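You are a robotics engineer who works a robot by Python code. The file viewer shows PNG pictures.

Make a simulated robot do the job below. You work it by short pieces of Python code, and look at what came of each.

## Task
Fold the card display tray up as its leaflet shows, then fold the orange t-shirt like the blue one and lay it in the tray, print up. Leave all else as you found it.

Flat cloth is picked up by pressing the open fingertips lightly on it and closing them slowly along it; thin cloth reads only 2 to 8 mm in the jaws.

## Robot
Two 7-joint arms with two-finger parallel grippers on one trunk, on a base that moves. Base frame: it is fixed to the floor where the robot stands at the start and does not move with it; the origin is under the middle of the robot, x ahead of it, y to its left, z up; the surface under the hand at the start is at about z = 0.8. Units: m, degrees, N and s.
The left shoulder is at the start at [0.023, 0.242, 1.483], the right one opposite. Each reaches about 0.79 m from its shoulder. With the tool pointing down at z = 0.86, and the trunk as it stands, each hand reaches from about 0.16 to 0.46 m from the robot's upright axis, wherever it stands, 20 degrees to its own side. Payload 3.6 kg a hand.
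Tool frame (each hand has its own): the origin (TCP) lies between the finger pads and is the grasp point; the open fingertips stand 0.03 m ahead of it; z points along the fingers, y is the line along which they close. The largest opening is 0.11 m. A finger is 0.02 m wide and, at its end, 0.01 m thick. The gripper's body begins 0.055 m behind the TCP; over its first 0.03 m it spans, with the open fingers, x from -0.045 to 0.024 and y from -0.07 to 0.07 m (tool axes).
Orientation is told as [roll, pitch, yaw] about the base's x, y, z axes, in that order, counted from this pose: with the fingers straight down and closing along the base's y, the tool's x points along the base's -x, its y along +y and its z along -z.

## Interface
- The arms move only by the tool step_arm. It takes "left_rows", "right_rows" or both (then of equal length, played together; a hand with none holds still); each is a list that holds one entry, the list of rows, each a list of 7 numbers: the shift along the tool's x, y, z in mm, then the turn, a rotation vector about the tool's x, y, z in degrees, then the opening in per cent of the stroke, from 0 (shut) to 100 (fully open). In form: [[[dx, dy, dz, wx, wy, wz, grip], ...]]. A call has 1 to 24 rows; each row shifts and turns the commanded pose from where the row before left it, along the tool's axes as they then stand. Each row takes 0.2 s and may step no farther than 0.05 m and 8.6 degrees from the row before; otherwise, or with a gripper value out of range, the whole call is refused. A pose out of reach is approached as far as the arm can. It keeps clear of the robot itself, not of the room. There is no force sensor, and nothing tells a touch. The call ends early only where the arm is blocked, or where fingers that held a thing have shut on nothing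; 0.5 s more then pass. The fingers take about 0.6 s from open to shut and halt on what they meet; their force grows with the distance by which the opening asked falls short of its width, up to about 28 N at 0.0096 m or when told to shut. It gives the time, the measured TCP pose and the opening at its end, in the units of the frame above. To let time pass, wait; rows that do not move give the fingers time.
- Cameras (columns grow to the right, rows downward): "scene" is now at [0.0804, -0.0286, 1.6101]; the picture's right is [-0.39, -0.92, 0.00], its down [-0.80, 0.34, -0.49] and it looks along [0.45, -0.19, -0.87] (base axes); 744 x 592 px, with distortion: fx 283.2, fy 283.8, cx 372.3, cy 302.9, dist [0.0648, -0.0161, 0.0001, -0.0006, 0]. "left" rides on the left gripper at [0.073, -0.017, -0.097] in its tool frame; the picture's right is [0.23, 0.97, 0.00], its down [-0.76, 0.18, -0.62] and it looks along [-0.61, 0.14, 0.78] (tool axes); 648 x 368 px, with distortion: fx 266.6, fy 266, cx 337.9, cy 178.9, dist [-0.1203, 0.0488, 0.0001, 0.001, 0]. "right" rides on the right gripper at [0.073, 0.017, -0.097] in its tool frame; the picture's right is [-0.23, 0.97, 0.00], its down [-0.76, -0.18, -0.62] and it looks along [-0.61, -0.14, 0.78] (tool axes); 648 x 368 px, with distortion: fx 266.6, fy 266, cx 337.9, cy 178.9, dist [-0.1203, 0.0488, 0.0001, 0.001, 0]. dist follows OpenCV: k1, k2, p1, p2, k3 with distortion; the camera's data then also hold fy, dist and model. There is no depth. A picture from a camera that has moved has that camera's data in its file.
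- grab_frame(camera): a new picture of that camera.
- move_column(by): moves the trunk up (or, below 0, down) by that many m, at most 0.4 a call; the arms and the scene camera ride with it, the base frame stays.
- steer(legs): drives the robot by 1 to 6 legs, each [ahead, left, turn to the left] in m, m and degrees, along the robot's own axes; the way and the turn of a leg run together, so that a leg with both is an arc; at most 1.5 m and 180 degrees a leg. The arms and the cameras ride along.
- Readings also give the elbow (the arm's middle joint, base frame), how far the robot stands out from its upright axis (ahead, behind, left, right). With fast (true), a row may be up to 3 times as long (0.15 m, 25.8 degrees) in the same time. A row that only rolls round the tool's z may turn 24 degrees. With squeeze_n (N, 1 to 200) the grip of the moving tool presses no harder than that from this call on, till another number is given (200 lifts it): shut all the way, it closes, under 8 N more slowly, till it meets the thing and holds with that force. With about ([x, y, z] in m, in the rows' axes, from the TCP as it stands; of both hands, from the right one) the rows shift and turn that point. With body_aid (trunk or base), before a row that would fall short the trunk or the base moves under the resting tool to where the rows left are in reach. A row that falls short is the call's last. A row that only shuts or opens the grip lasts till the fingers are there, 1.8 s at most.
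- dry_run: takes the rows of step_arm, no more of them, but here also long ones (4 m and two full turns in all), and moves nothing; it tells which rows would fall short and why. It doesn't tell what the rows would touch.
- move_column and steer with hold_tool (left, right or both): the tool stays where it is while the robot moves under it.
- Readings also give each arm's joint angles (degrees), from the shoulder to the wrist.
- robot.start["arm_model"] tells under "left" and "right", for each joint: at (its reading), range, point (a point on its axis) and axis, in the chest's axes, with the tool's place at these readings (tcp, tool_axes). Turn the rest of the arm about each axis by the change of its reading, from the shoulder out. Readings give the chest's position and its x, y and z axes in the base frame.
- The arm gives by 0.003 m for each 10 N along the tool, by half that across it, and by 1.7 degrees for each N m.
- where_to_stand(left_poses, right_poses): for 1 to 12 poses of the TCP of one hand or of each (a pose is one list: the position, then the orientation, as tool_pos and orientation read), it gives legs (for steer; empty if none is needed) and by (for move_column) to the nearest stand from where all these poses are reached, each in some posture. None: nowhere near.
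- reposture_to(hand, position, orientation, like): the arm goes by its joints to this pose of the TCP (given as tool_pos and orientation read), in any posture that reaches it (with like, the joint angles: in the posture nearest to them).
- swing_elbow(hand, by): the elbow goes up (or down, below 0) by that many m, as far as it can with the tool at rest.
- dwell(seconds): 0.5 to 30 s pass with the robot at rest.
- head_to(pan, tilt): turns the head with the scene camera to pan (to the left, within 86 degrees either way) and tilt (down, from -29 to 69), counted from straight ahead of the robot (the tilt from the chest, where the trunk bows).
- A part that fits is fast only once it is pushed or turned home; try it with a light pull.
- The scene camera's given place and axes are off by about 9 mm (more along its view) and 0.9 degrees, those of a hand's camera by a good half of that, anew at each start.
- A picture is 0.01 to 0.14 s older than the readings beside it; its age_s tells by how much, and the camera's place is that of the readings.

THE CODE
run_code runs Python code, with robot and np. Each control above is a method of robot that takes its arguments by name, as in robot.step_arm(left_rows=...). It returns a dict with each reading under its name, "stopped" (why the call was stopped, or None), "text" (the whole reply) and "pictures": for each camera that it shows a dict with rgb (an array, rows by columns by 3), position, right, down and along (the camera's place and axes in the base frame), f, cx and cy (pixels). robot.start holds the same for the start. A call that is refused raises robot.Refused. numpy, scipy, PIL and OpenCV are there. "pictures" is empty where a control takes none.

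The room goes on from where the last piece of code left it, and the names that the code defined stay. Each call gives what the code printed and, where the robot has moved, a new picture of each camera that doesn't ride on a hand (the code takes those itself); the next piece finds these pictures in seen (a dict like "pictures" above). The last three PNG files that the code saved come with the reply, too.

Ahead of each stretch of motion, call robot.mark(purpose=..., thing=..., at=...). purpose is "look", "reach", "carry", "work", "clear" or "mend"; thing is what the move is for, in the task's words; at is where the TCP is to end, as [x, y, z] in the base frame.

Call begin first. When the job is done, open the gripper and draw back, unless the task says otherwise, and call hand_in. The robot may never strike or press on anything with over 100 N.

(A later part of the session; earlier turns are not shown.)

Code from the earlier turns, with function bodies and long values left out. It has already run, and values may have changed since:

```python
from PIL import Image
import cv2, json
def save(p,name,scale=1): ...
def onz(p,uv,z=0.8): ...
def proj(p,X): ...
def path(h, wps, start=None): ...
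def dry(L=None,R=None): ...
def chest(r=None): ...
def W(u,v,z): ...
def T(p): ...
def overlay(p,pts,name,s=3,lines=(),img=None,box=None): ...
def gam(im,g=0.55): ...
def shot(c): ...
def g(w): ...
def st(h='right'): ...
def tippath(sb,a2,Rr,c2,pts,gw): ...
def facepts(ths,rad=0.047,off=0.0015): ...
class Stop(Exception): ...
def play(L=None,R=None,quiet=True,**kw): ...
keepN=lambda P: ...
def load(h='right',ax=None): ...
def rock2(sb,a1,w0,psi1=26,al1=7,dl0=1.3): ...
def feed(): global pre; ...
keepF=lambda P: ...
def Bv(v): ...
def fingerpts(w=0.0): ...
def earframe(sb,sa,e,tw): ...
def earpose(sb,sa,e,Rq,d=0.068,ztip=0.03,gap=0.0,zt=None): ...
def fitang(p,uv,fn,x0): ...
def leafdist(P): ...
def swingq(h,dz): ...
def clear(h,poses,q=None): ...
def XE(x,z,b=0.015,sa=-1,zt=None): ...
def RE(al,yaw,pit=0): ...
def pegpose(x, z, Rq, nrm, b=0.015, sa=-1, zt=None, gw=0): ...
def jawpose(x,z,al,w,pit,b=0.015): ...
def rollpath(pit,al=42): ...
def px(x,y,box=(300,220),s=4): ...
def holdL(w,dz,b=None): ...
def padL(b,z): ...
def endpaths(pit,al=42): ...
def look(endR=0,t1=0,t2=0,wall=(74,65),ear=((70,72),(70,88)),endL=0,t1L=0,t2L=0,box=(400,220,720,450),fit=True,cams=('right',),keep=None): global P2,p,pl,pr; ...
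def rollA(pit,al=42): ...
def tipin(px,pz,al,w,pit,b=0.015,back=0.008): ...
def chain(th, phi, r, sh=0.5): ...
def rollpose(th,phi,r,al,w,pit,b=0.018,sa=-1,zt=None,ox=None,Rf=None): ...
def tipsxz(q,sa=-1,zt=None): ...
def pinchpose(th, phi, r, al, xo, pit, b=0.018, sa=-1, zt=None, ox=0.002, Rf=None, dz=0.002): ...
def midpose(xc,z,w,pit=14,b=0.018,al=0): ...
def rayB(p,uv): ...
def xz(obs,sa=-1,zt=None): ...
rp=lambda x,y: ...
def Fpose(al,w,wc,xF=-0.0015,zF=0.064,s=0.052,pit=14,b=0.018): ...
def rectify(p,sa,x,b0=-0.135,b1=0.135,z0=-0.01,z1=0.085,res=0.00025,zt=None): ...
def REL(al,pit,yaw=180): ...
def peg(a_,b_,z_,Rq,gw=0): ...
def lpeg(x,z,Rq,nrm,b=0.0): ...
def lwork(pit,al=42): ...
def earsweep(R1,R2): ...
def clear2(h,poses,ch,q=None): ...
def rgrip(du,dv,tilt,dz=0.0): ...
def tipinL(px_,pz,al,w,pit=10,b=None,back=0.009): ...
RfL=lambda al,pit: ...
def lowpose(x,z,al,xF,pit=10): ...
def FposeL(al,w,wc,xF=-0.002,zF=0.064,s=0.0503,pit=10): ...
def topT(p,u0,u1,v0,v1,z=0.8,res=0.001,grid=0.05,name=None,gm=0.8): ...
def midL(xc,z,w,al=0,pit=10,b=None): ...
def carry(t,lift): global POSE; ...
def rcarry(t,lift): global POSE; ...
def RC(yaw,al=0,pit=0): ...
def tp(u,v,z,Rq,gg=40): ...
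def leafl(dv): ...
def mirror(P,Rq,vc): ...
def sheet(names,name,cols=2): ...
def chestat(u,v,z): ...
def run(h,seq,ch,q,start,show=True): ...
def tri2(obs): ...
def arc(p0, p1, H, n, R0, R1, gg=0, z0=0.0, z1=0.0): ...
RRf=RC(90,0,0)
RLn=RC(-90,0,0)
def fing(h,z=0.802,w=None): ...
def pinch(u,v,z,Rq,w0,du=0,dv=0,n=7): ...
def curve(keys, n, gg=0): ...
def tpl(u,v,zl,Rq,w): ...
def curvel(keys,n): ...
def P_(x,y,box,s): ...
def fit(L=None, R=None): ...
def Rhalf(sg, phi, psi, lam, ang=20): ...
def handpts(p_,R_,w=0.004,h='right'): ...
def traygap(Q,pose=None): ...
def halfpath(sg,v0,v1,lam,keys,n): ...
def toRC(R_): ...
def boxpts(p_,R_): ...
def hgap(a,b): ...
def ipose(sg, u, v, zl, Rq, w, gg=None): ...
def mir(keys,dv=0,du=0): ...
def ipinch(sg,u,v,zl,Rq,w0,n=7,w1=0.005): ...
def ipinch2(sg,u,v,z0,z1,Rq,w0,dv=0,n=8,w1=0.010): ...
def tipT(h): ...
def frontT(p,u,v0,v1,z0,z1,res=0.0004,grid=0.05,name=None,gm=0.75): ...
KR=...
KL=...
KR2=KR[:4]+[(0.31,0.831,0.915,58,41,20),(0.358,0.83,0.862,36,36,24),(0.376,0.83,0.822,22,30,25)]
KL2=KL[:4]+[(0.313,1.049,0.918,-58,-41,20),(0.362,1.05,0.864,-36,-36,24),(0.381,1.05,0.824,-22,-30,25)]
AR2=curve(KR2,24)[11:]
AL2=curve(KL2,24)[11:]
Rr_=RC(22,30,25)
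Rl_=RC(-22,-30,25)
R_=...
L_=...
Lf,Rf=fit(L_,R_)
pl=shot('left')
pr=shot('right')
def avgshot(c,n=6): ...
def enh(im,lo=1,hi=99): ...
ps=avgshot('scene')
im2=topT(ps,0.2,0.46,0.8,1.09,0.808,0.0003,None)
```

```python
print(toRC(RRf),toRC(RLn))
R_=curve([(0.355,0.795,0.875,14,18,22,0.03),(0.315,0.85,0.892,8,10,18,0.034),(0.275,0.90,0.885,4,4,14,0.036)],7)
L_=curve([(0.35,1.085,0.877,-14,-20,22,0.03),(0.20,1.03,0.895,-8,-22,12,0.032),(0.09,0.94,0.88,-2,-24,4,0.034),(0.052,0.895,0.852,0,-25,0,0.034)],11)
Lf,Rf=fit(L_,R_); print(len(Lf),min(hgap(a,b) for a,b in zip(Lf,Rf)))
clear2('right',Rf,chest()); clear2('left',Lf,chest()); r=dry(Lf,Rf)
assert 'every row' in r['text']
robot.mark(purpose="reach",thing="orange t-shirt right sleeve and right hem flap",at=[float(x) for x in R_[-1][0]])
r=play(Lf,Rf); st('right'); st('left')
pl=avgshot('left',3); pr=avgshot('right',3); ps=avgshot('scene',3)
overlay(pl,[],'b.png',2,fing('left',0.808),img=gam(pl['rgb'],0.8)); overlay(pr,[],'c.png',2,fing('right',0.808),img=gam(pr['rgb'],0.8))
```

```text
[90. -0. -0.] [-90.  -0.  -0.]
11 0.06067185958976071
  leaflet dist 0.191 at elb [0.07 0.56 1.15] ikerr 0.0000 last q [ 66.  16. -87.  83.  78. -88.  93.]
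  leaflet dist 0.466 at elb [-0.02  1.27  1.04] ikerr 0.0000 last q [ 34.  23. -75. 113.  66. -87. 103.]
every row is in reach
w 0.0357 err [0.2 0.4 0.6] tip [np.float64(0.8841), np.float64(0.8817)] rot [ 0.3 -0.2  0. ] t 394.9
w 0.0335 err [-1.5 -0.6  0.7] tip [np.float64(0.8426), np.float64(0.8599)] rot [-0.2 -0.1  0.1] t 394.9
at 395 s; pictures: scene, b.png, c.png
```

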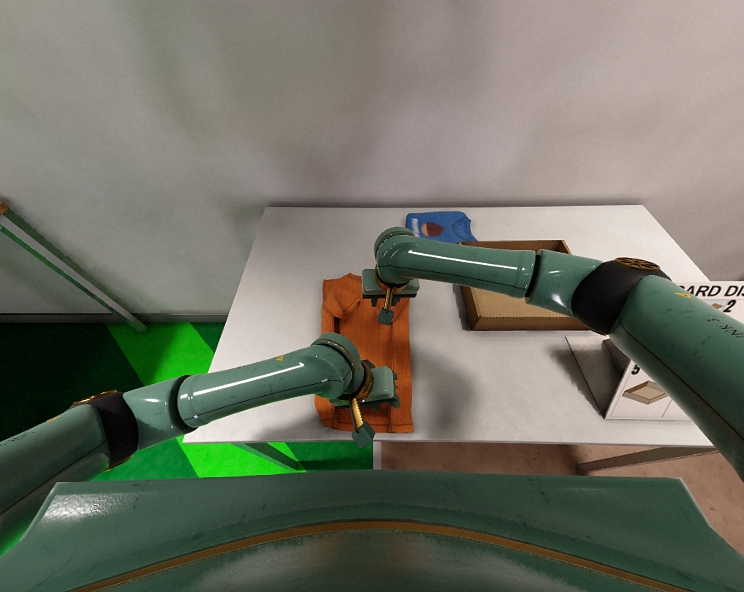

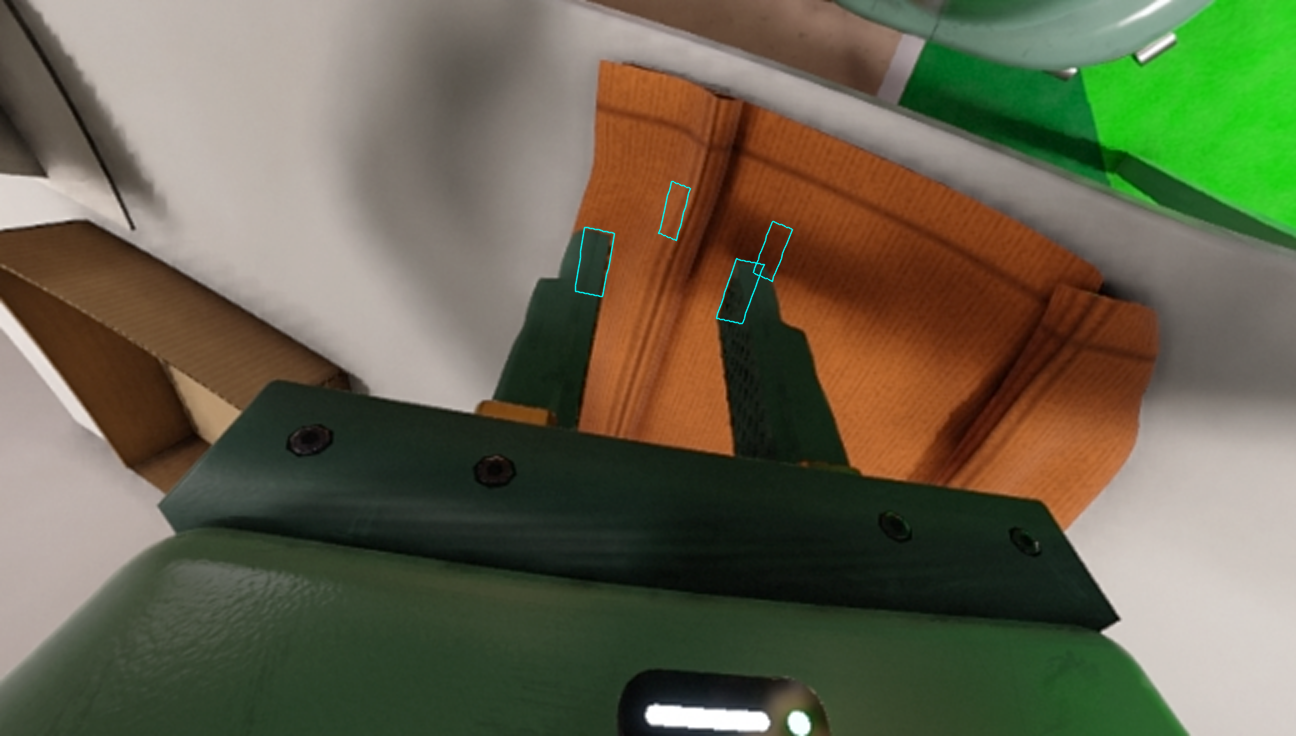

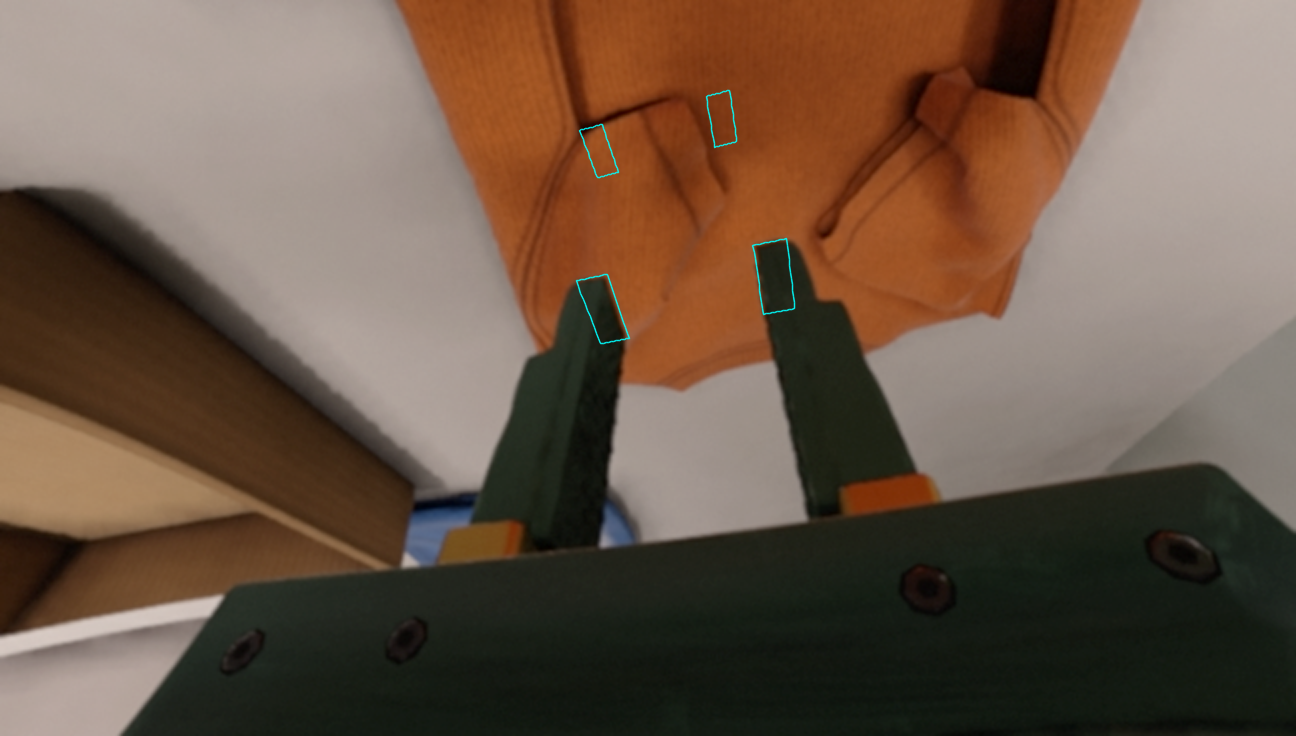

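```python
def sc(u,v,z=0.808): return (ps,proj(ps,W(u,v,z))[0])
def triT(p,xy,uv,s=2,z=0.808):
    X=tri2([(p,P_(xy[0],xy[1],(0,0),s)),sc(*uv,z)]); 
    return np.round(T(X),4), np.round(proj(p,X)[0]*s-np.array(xy),1)
print('R cuff low',triT(pr,(682,98),(0.264,0.909)))
print('R cuff bend',triT(pr,(725,198),(0.305,0.918)))
print('R stitch low',triT(pr,(641,110),(0.265,0.894)))
print('R armpit',triT(pr,(581,125),(0.269,0.873)))
print('L cuff top',triT(pr,(822,238),(0.337,0.960)))
print('L cuff low',triT(pr,(962,68),(0.272,0.997)))
print('L armpit',triT(pr,(1036,98),(0.287,1.025)))
print('hem R corner',triT(pl,(602,61),(0.010,0.843)))
print('hem R edge',triT(pl,(716,96),(0.011,0.884)))
print('hem R edge low',triT(pl,(742,101),(0.011,0.892)))
print('hem L edge',triT(pl,(1056,287),(0.021,1.006)))
print('hem L corner',triT(pl,(1157,312),(0.022,1.025)))
def sharp(im):
    b=cv2.GaussianBlur(im,(0,0),1.5); return cv2.addWeighted(im,1.8,b,-0.8,0)
overlay(pr,[],'a.png',5,img=gam(sharp(pr['rgb']),0.7),box=(230,20,400,200))
overlay(pr,[],'b.png',5,img=gam(sharp(pr['rgb']),0.7),box=(390,0,570,180))
overlay(pl,[],'c.png',4,img=gam(sharp(pl['rgb']),0.7),box=(280,20,600,270))
```

```text
R cuff low (array([0.2594, 0.9094, 0.8159]), array([-1.2, -0.9]))
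R cuff bend (array([0.2906, 0.9184, 0.8295]), array([-0.6, -0.2]))
R stitch low (array([0.2615, 0.8953, 0.8141]), array([-3.6, -0.6]))
R armpit (array([0.2628, 0.8751, 0.816 ]), array([-3.9,  3.8]))
L cuff top (array([0.3358, 0.9602, 0.8088]), array([-1. ,  0.8]))
L cuff low (array([0.2609, 0.995 , 0.8255]), array([-0.4,  0.4]))
L armpit (array([0.2739, 1.0219, 0.8278]), array([-0.5,  0.7]))
hem R corner (array([0.0083, 0.8445, 0.8187]), array([-0.2, -1.7]))
hem R edge (array([0.0071, 0.8853, 0.8251]), array([-1.2,  1.3]))
hem R edge low (array([0.0063, 0.8932, 0.8265]), array([-2.1,  3. ]))
hem L edge (array([0.0329, 1.0102, 0.7678]), array([ 7.2, -7.7]))
hem L corner (array([0.0237, 1.0265, 0.7984]), array([-1.4,  0.5]))
at 395 s; pictures: a.png, b.png, c.png
```

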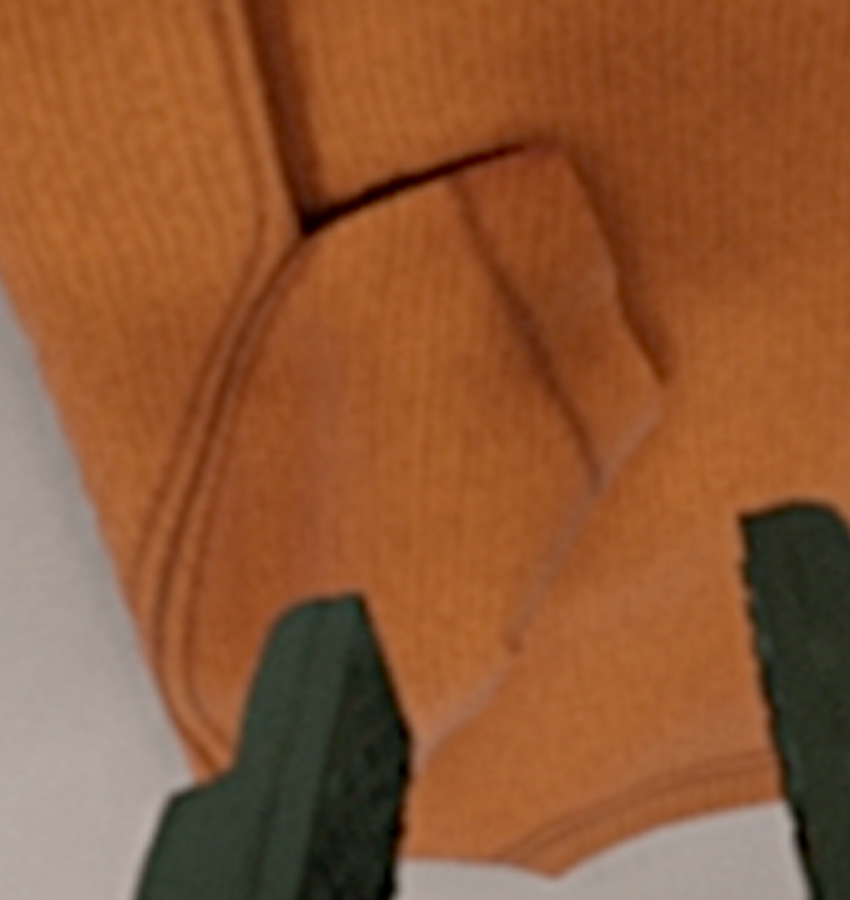

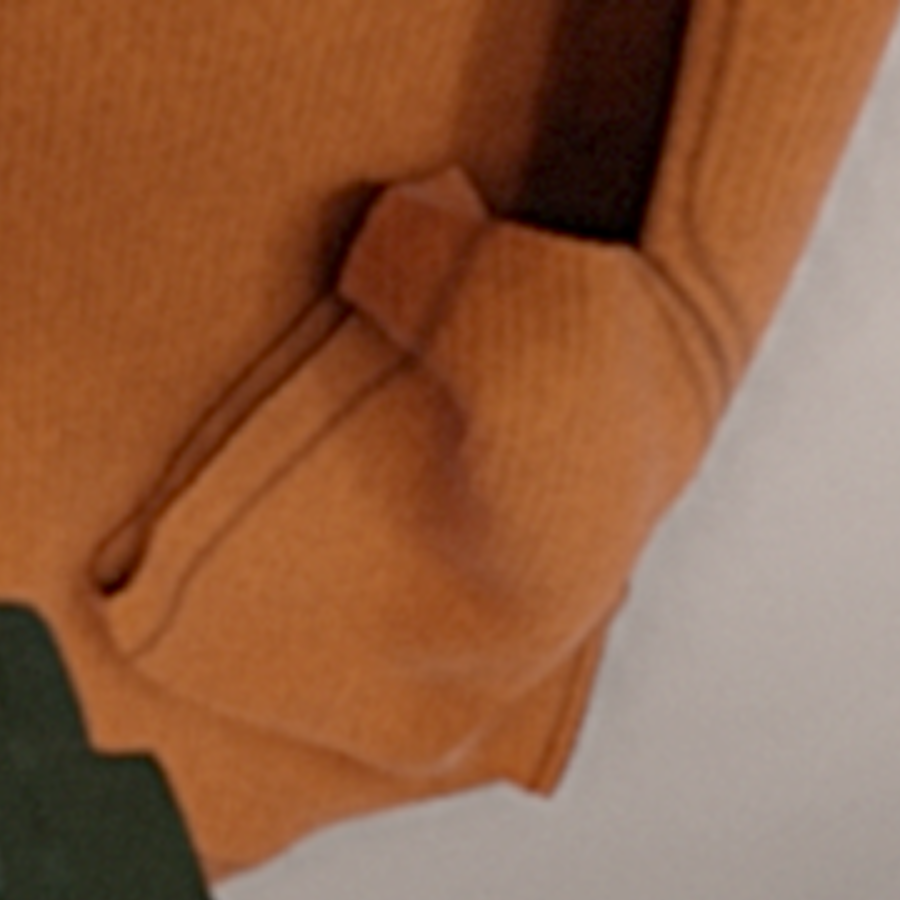

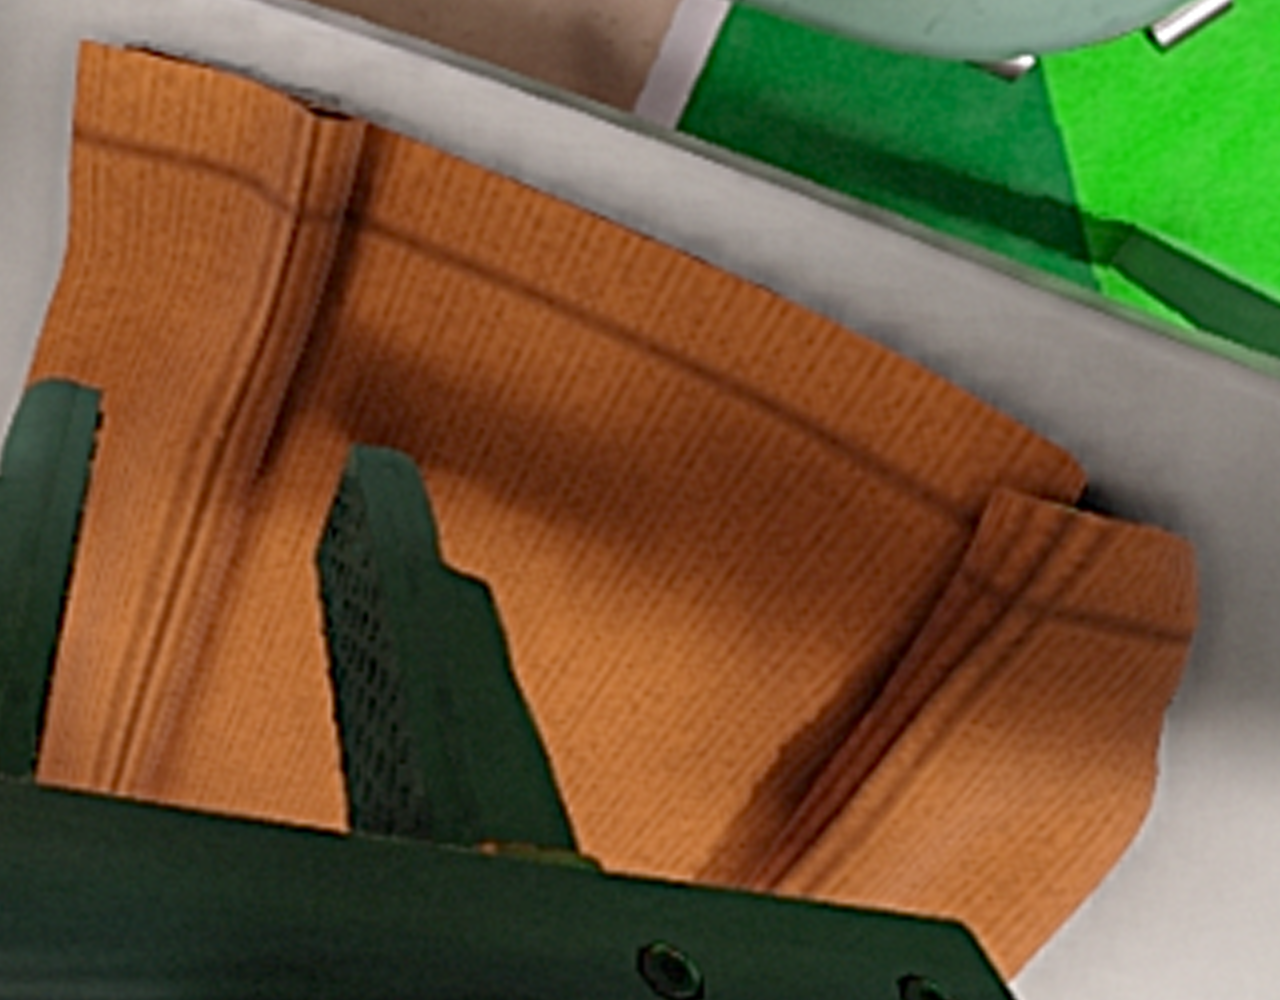

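```python
box=(280,20)
for nm,xy,z in (('edge low near',(362,122),0.806),('edge low mid',(300,380),0.806),('edge low far',(250,520),0.806),('seam',(290,220),0.813),('seam2',(200,470),0.813),('fold',(70,200),0.808)):
    print(nm,np.round(T(onz(pl,P_(*xy,box,4),z)[0]),4))
def fpose(ps_,w,z=None):
    p_,R_,_=ps_; out=[]
    for s in(1,-1):
        Q=np.array([[.01,s*w/2,.03],[.01,s*(w/2+.008),.03],[-.01,s*(w/2+.008),.03],[-.01,s*w/2,.03],[.01,s*w/2,.03]])@R_.T+p_; out.append(Q)
    return out
RCr=RC(14,-15,22); RCl=RC(0,-22,0)
a=ipose(-1,0.283,0.929,0.807,RCr,0.038); b=ipose(-1,0.04,0.900,0.8075,RCl,0.036)
for Q in fpose(a,0.038)+fpose(b,0.036): print(np.round(T(Q[:4]),3).tolist())
overlay(pr,[],'a.png',4,fpose(a,0.038),img=gam(pr['rgb'],0.7),box=(230,0,430,200))
overlay(pl,[],'b.png',4,fpose(b,0.036),img=gam(pl['rgb'],0.7),box=(280,20,480,220))
```

```text
edge low near [0.009  0.8873 0.806 ]
edge low mid [0.0528 0.8897 0.806 ]
edge low far [0.0834 0.8881 0.806 ]
seam [0.0252 0.8824 0.813 ]
seam2 [0.0737 0.8782 0.813 ]
fold [0.0366 0.8403 0.808 ]
[[0.274, 0.926, 0.809], [0.272, 0.933, 0.807], [0.29, 0.94, 0.812], [0.292, 0.932, 0.815]]
[[0.283, 0.891, 0.822], [0.284, 0.884, 0.825], [0.302, 0.89, 0.831], [0.301, 0.898, 0.828]]
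[[0.03, 0.9, 0.81], [0.03, 0.907, 0.807], [0.05, 0.907, 0.807], [0.05, 0.9, 0.81]]
[[0.03, 0.867, 0.824], [0.03, 0.859, 0.827], [0.05, 0.859, 0.827], [0.05, 0.867, 0.824]]
at 395 s; pictures: a.png, b.png
```

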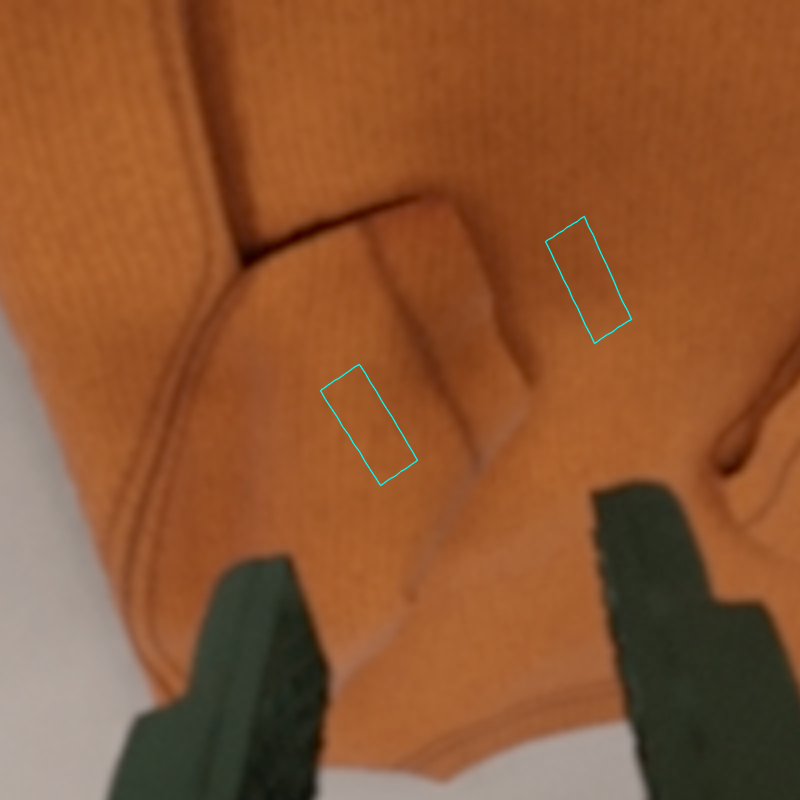

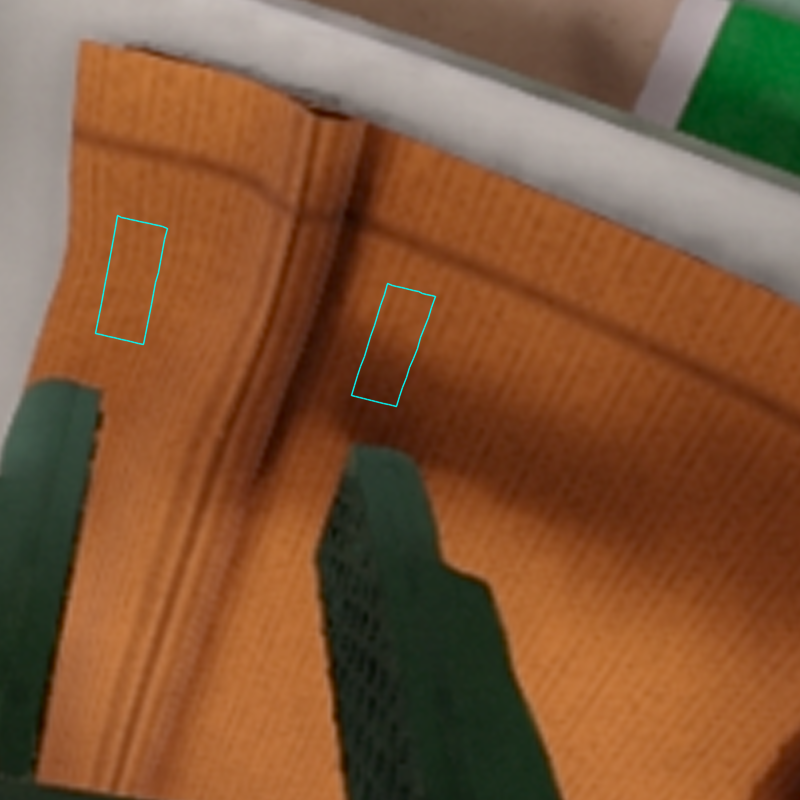

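```python
RCr=RC(14,-15,22); RCl=RC(0,-14,0)
a=ipose(-1,0.280,0.927,0.8062,RCr,0.038); b=ipose(-1,0.04,0.897,0.8068,RCl,0.036)
R_=path('right',[(a[0]+[0,0,0.028],RCr,a[2],4),(a[0]+[0,0,0.008],RCr,a[2],2),(a[0],RCr,a[2],2)])
L_=path('left',[(b[0]+[0,0,0.02],RCl,b[2],4),(b[0]+[0,0,0.006],RCl,b[2],2),(b[0],RCl,b[2],2)])
R2_=ipinch2(-1,0.280,0.927,0.8062,0.8062,RCr,0.038,dv=-0.018,n=7,w1=0.006)
L2_=ipinch2(-1,0.04,0.897,0.8068,0.8068,RCl,0.036,dv=-0.013,n=7,w1=0.006)
Lf,Rf=fit(L_+L2_,R_+R2_); print(len(Lf),min(hgap(x,y) for x,y in zip(Lf,Rf)))
r=dry(Lf,Rf); assert 'every row' in r['text']
robot.mark(purpose="reach",thing="orange t-shirt right sleeve and right hem flap",at=[float(x) for x in R2_[-1][0]])
r=play(Lf,Rf); st('right'); st('left')
pl=avgshot('left',2); pr=avgshot('right',2)
overlay(pl,[],'b.png',2,img=gam(pl['rgb'],0.8)); overlay(pr,[],'c.png',2,img=gam(pr['rgb'],0.8))
```

```text
16 0.0826951444685339
every row is in reach
w 0.0018 err [-0.5  0.4  0.2] tip [np.float64(0.8071), np.float64(0.81)] rot [ 0.2 -0.1 -0.1] t 398.4
w 0.0022 err [-0.4 -0.5  1.5] tip [np.float64(0.8087), np.float64(0.811)] rot [-0.1  0.1  0.1] t 398.4
at 398 s; pictures: scene, b.png, c.png
```

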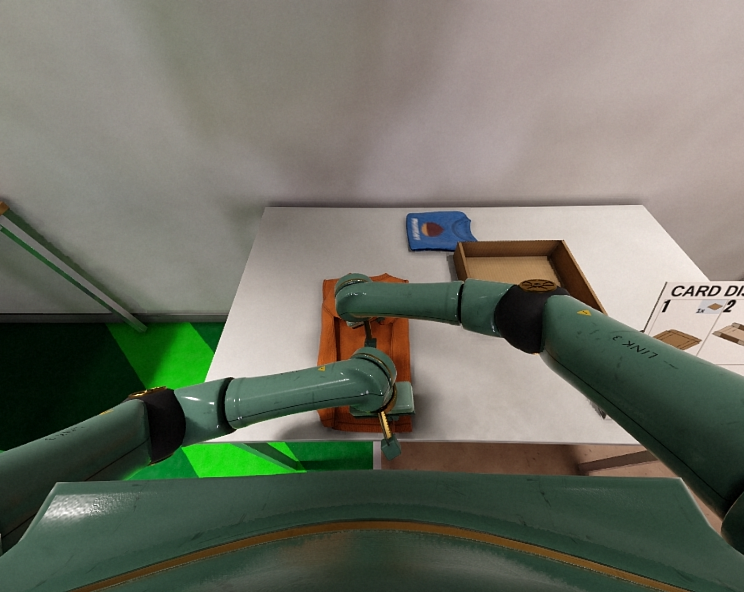

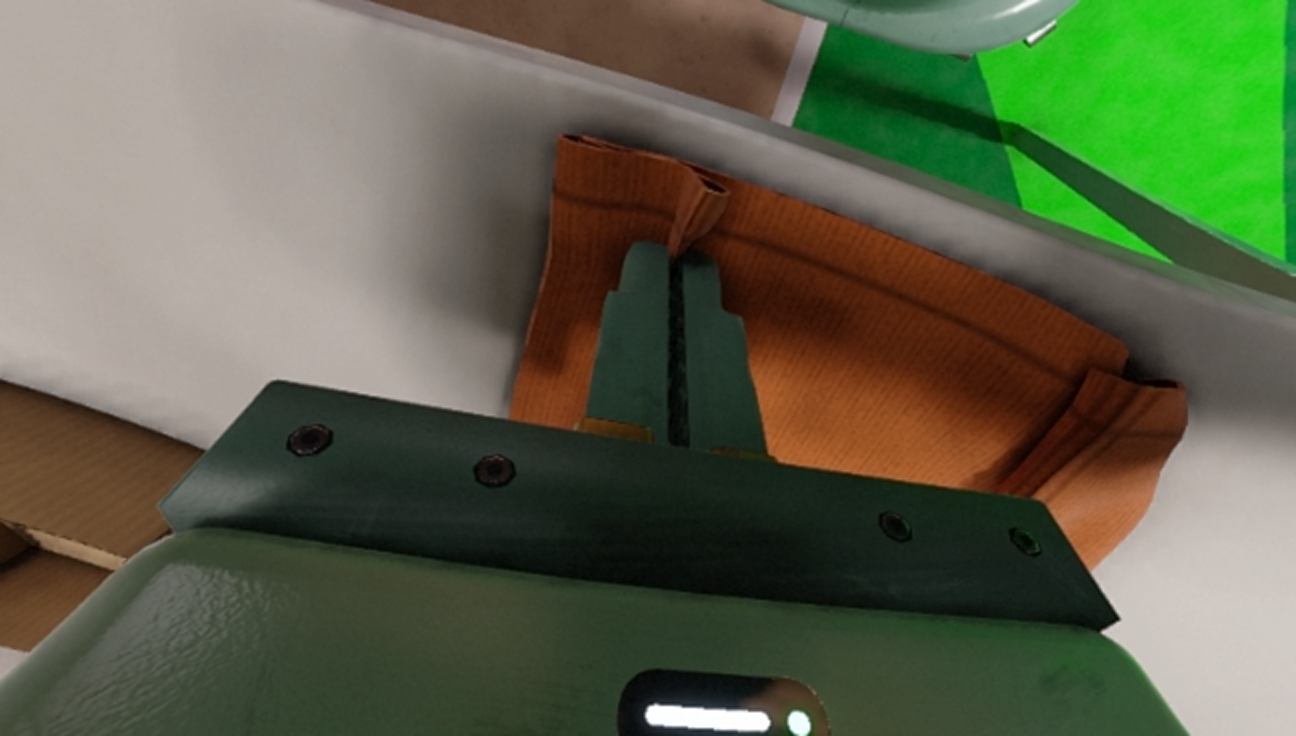

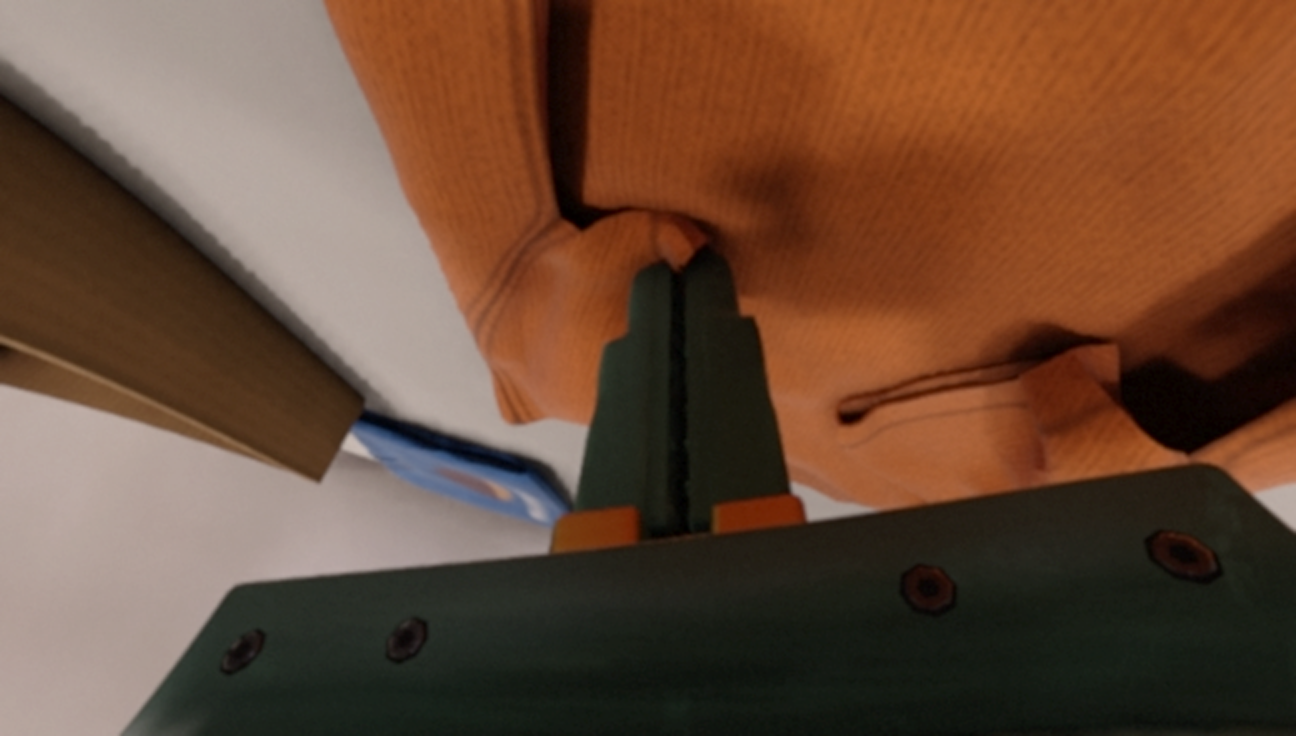

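```python
tr=tipT('right'); tl=tipT('left'); print(tr,tl)
R_=curve([(*tr,14,-15,22),(0.283,0.906,0.846,10,-13,23),(0.288,0.928,0.862,4,-12,24),(0.290,0.95,0.842,-4,-12,25)],9)
L_=curve([(*tl,0,-14,0),(0.04,0.884,0.834,0,-22,0),(0.04,0.899,0.842,0,-30,0),(0.04,0.916,0.828,0,-36,0)],9)
Lf,Rf=fit(L_,R_); print(len(Lf),min(hgap(x,y) for x,y in zip(Lf,Rf)))
r=dry(Lf,Rf); assert 'every row' in r['text']
robot.mark(purpose="work",thing="orange t-shirt: tighten the right side fold",at=[float(x) for x in R_[-1][0]])
r=play(Lf,Rf); st('right'); st('left')
pl=avgshot('left',2); pr=avgshot('right',2); ps=avgshot('scene',2)
ln=[np.array([W(0.0,0.862,0.806),W(0.42,0.849,0.806)]),np.array([W(0.0,1.036,0.806),W(0.42,1.023,0.806)])]
overlay(pl,[],'b.png',2,ln,img=gam(pl['rgb'],0.8)); overlay(pr,[],'c.png',2,ln,img=gam(pr['rgb'],0.8)); topT(ps,-0.05,0.5,0.7,1.2,0.805,0.0006,0.05,'a.png')
```

```text
[0.28067292 0.90625867 0.81247148] [0.04       0.88108911 0.80921922]
9 0.0824095313783438
every row is in reach
w 0.0018 err [-0.   0.2 -0.1] tip [np.float64(0.8362), np.float64(0.8378)] rot [ 0.1 -0.2  0.1] t 400.8
w 0.0021 err [-0.7 -0.   0.7] tip [np.float64(0.824), np.float64(0.8294)] rot [-0.3  0.1  0. ] t 400.8
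at 401 s; pictures: scene, b.png, c.png, a.png
```

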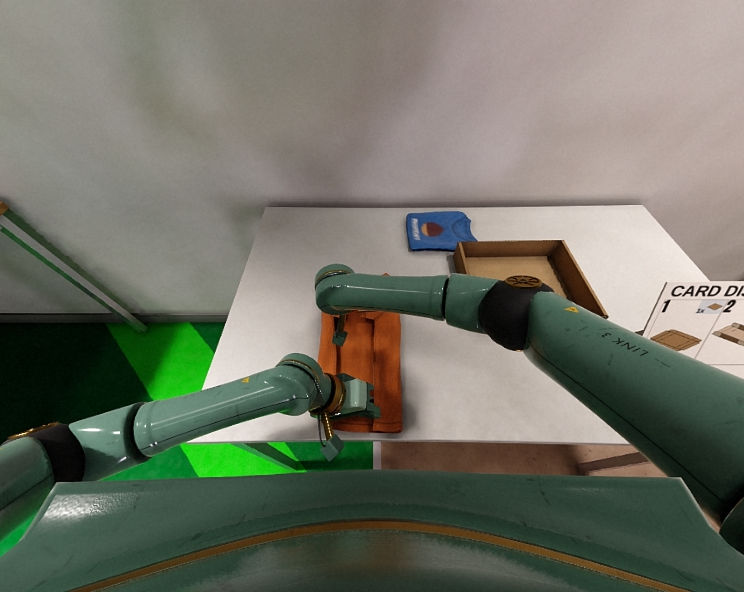

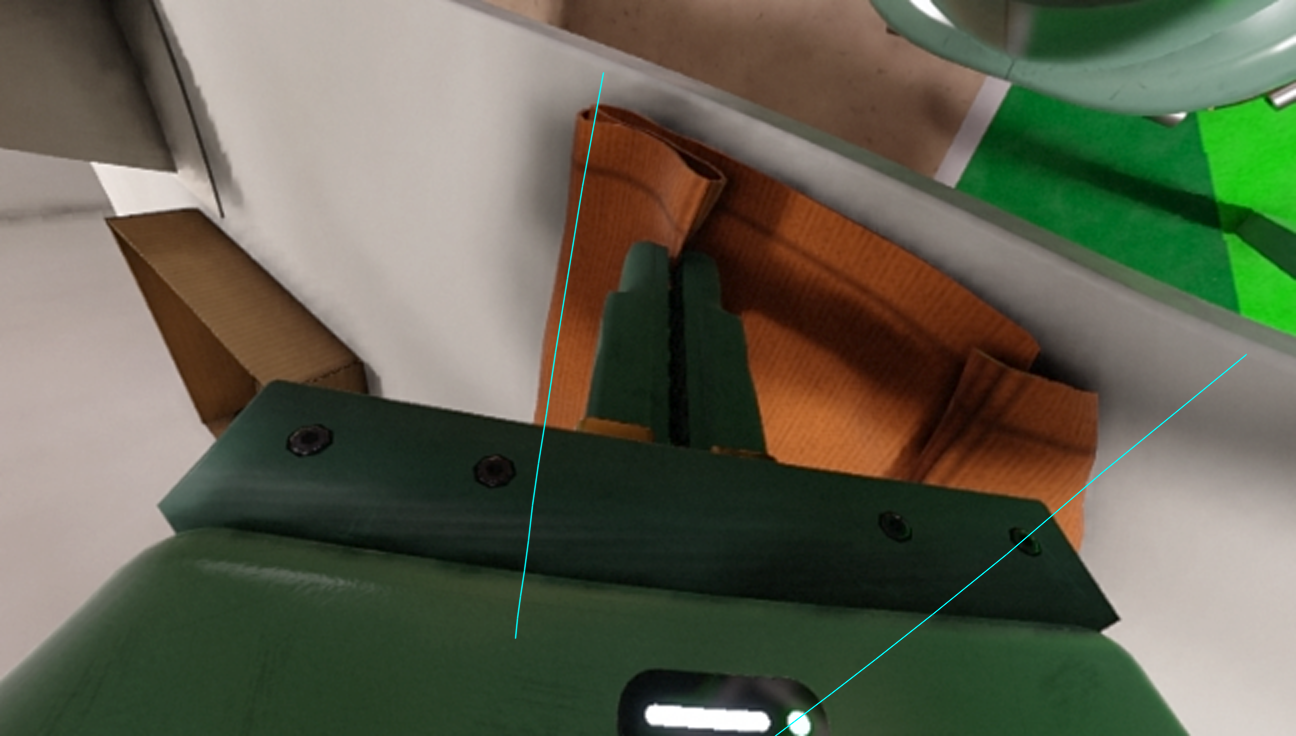

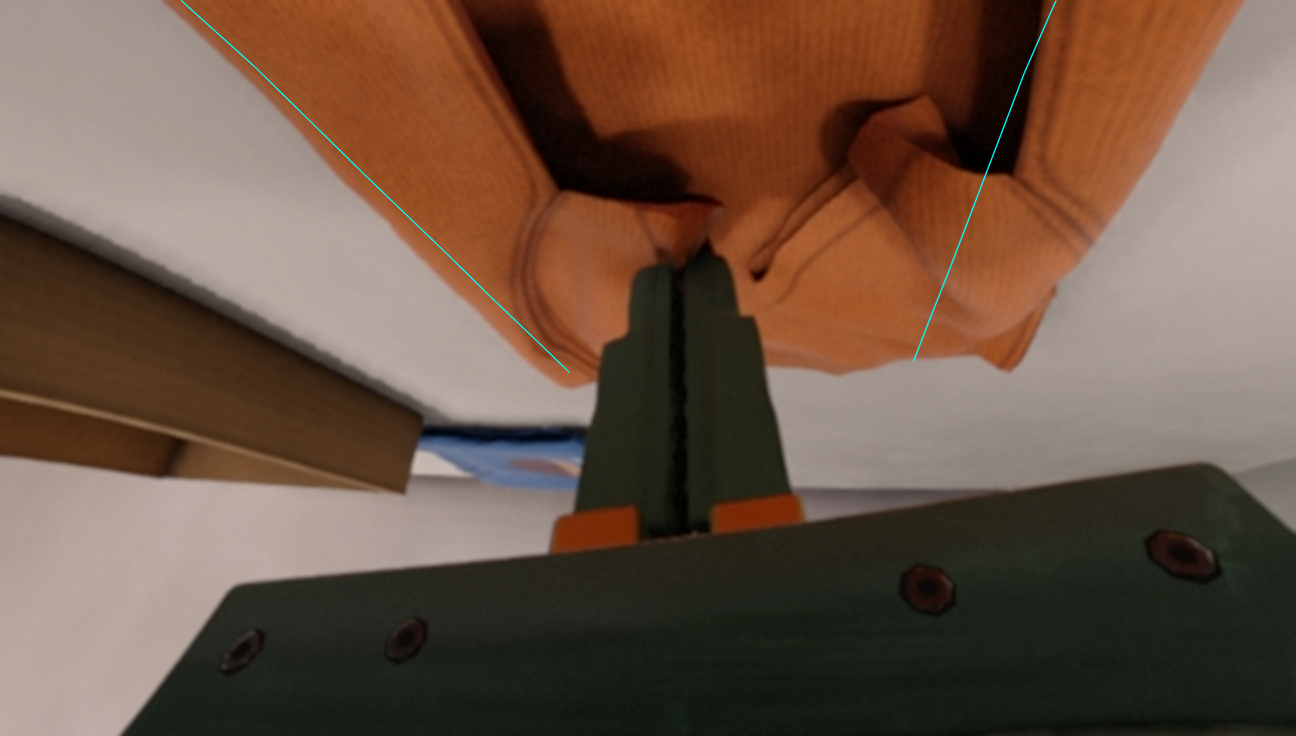

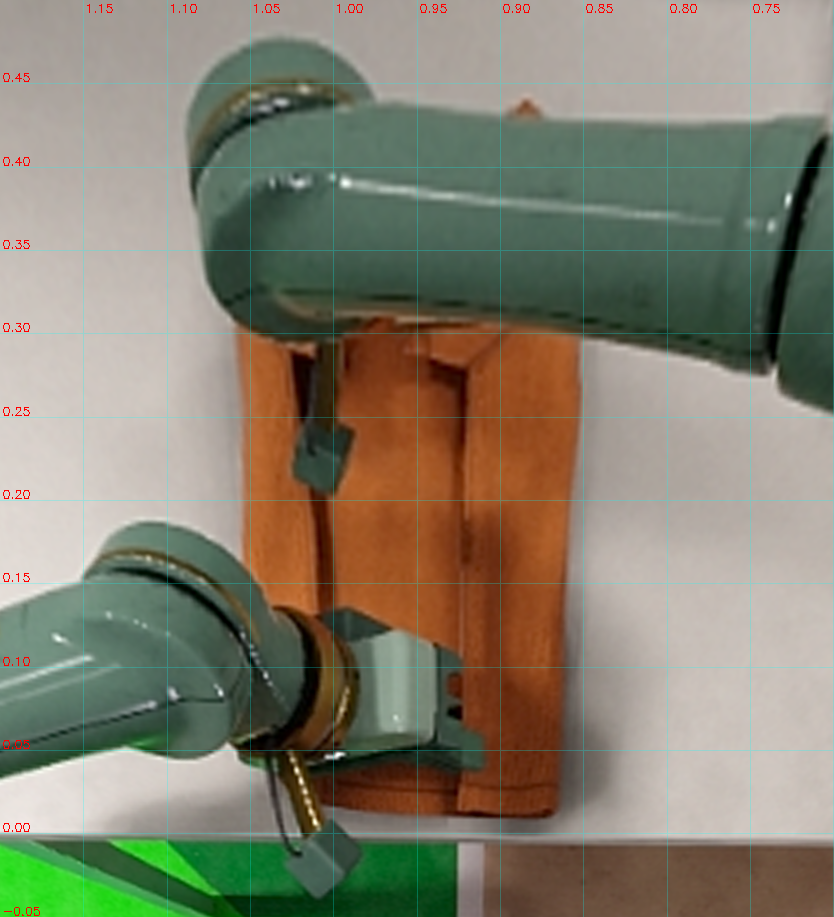

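```python
tr=tipT('right'); tl=tipT('left')
R_=curve([(*tr,-4,-12,25),(0.289,0.962,0.832,-8,-12,25),(0.288,0.969,0.819,-10,-12,25)],4)
L_=curve([(*tl,0,-36,0),(0.04,0.920,0.821,0,-38,0),(0.04,0.923,0.815,0,-40,0)],4)
Lf,Rf=fit(L_,R_); r=dry(Lf,Rf); assert 'every row' in r['text']
r=play(Lf,Rf); st('right'); st('left')
pl=avgshot('left',2); pr=avgshot('right',2); ps=avgshot('scene',2)
overlay(pl,[],'b.png',2,ln,img=gam(pl['rgb'],0.8)); overlay(pr,[],'c.png',2,ln,img=gam(pr['rgb'],0.8)); topT(ps,-0.05,0.5,0.7,1.2,0.805,0.0006,0.05,'a.png')
```

```text
every row is in reach
w 0.0018 err [-0.1  0.   0.1] tip [np.float64(0.8136), np.float64(0.8148)] rot [ 0.2 -0.   0.1] t 402.1
w 0.0021 err [-0.3 -0.1  0.8] tip [np.float64(0.8106), np.float64(0.8165)] rot [-0.1  0.2 -0.1] t 402.1
at 402 s; pictures: scene, b.png, c.png, a.png
```

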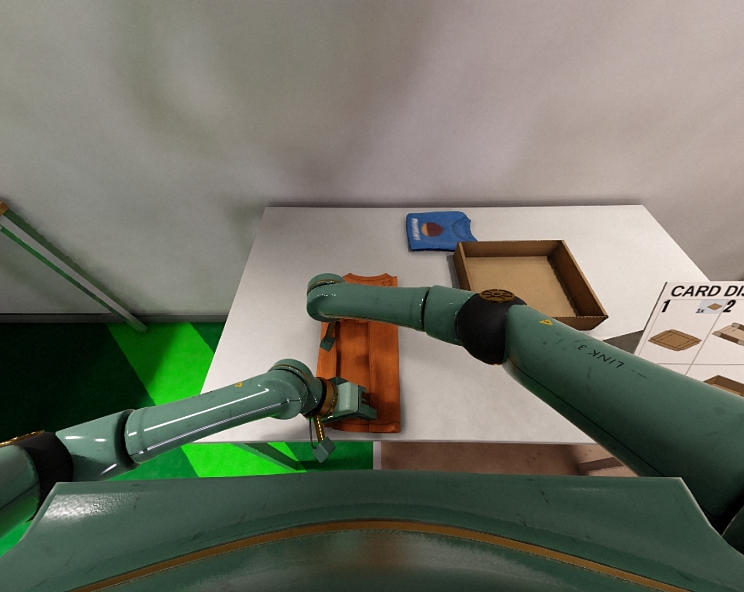

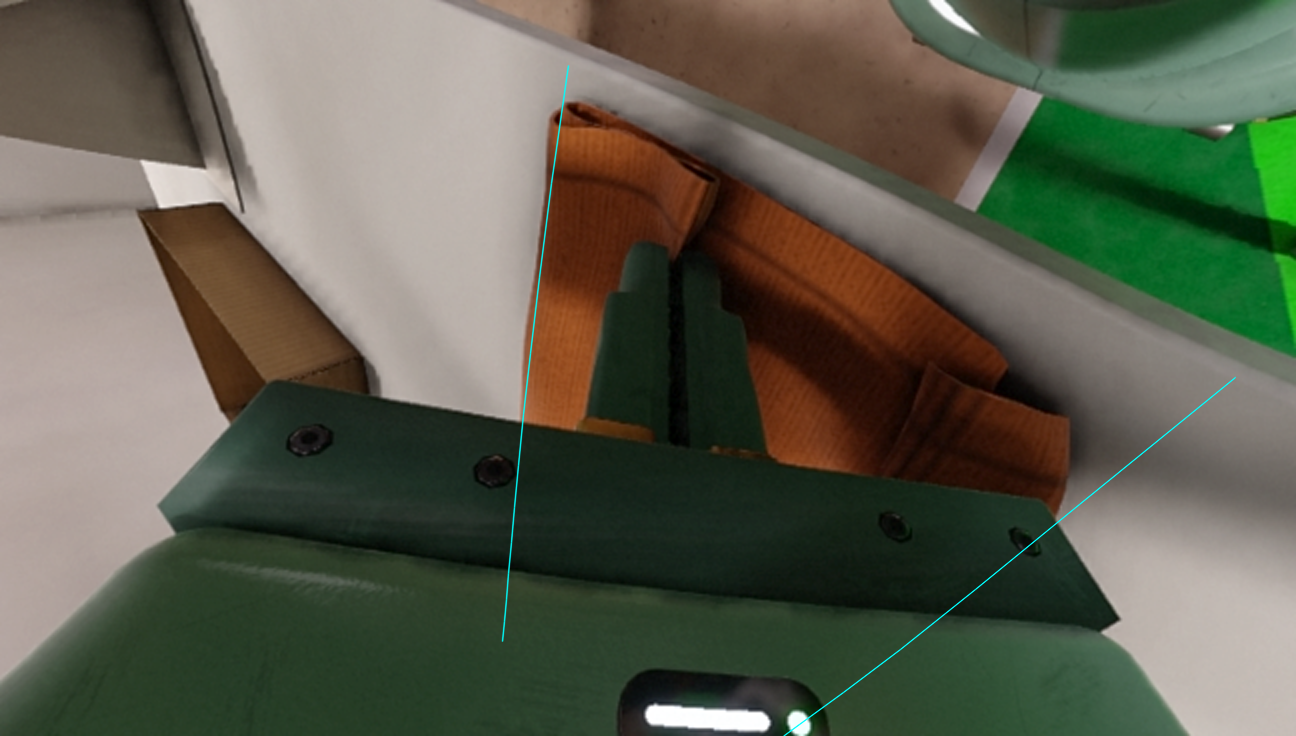

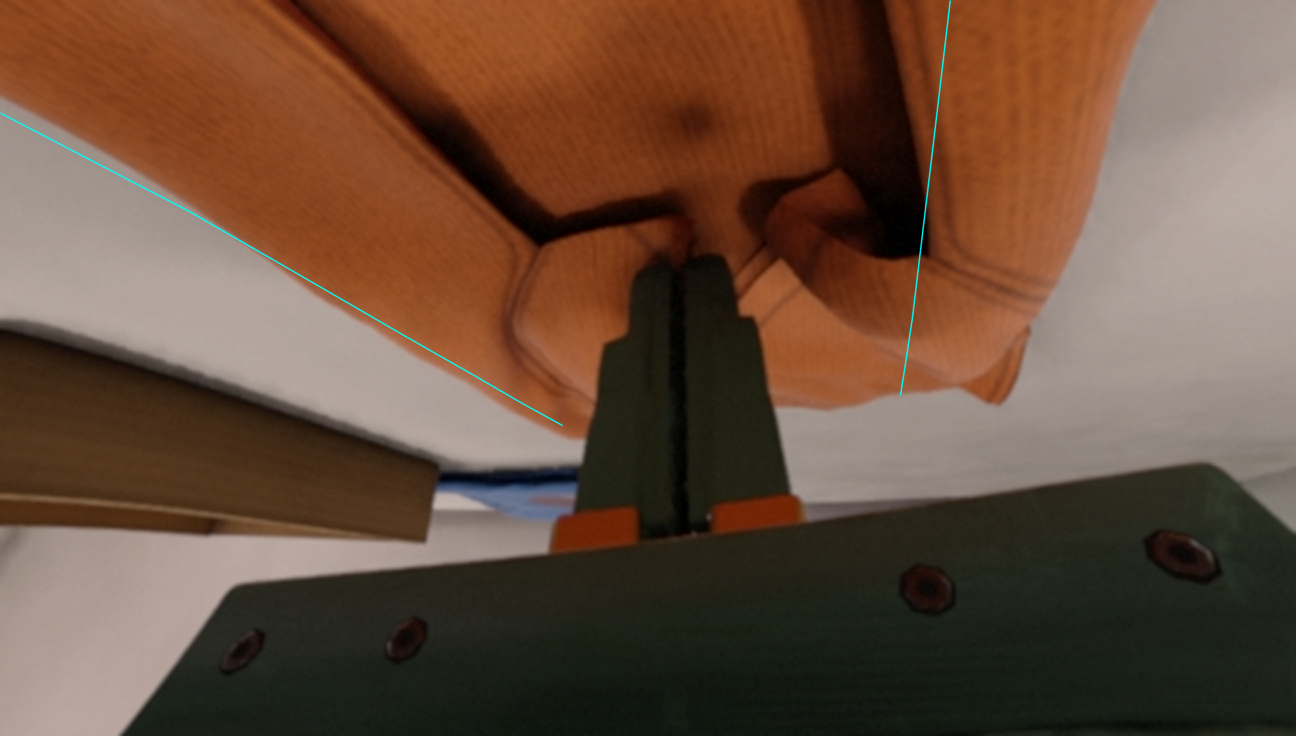

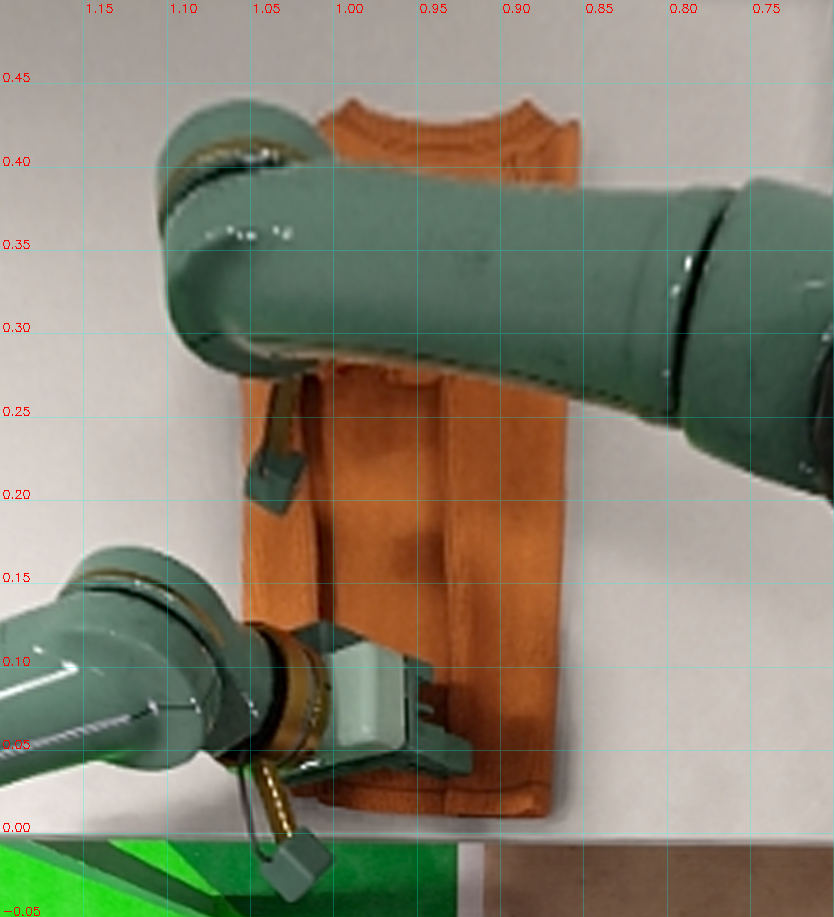

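```python
tr=tipT('right'); tl=tipT('left')
R_=curve([(*tr,-10,-12,25,0.0),(0.288,0.969,0.821,-10,-12,25,0.012),(0.287,0.970,0.826,-10,-12,25,0.02),(0.28,0.975,0.855,-10,-8,24,0.024),(0.268,0.98,0.882,-8,2,20,0.032),(0.262,0.98,0.888,-6,10,16,0.036)],11)
L_=curve([(*tl,0,-40,0,0.0),(0.04,0.922,0.819,0,-40,0,0.012),(0.04,0.925,0.824,0,-40,0,0.02),(0.042,0.945,0.848,0,-26,0,0.024),(0.048,0.98,0.866,0,-5,0,0.032),(0.052,1.0,0.858,0,14,0,0.036)],11)
Lf,Rf=fit(L_,R_); print(len(Lf),min(hgap(x,y) for x,y in zip(Lf,Rf))); r=dry(Lf,Rf); assert 'every row' in r['text']
robot.mark(purpose="reach",thing="orange t-shirt left sleeve and left hem flap",at=[float(x) for x in R_[-1][0]])
r=play(Lf,Rf); st('right'); st('left')
pl=avgshot('left',3); pr=avgshot('right',3); ps=avgshot('scene',2)
overlay(pl,[],'b.png',2,ln,img=gam(pl['rgb'],0.8)); overlay(pr,[],'c.png',2,ln,img=gam(pr['rgb'],0.8)); topT(ps,-0.05,0.5,0.7,1.2,0.805,0.0006,0.05,'a.png')
```

```text
14 0.07012659223692733
every row is in reach
w 0.0355 err [-0.1 -0.2  0. ] tip [np.float64(0.8891), np.float64(0.8804)] rot [ 0.2 -0.2 -0.3] t 405.8
w 0.0372 err [-0.1 -1.   1.2] tip [np.float64(0.8637), np.float64(0.853)] rot [-0.  -0.  -0.1] t 405.8
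at 406 s; pictures: scene, b.png, c.png, a.png
```

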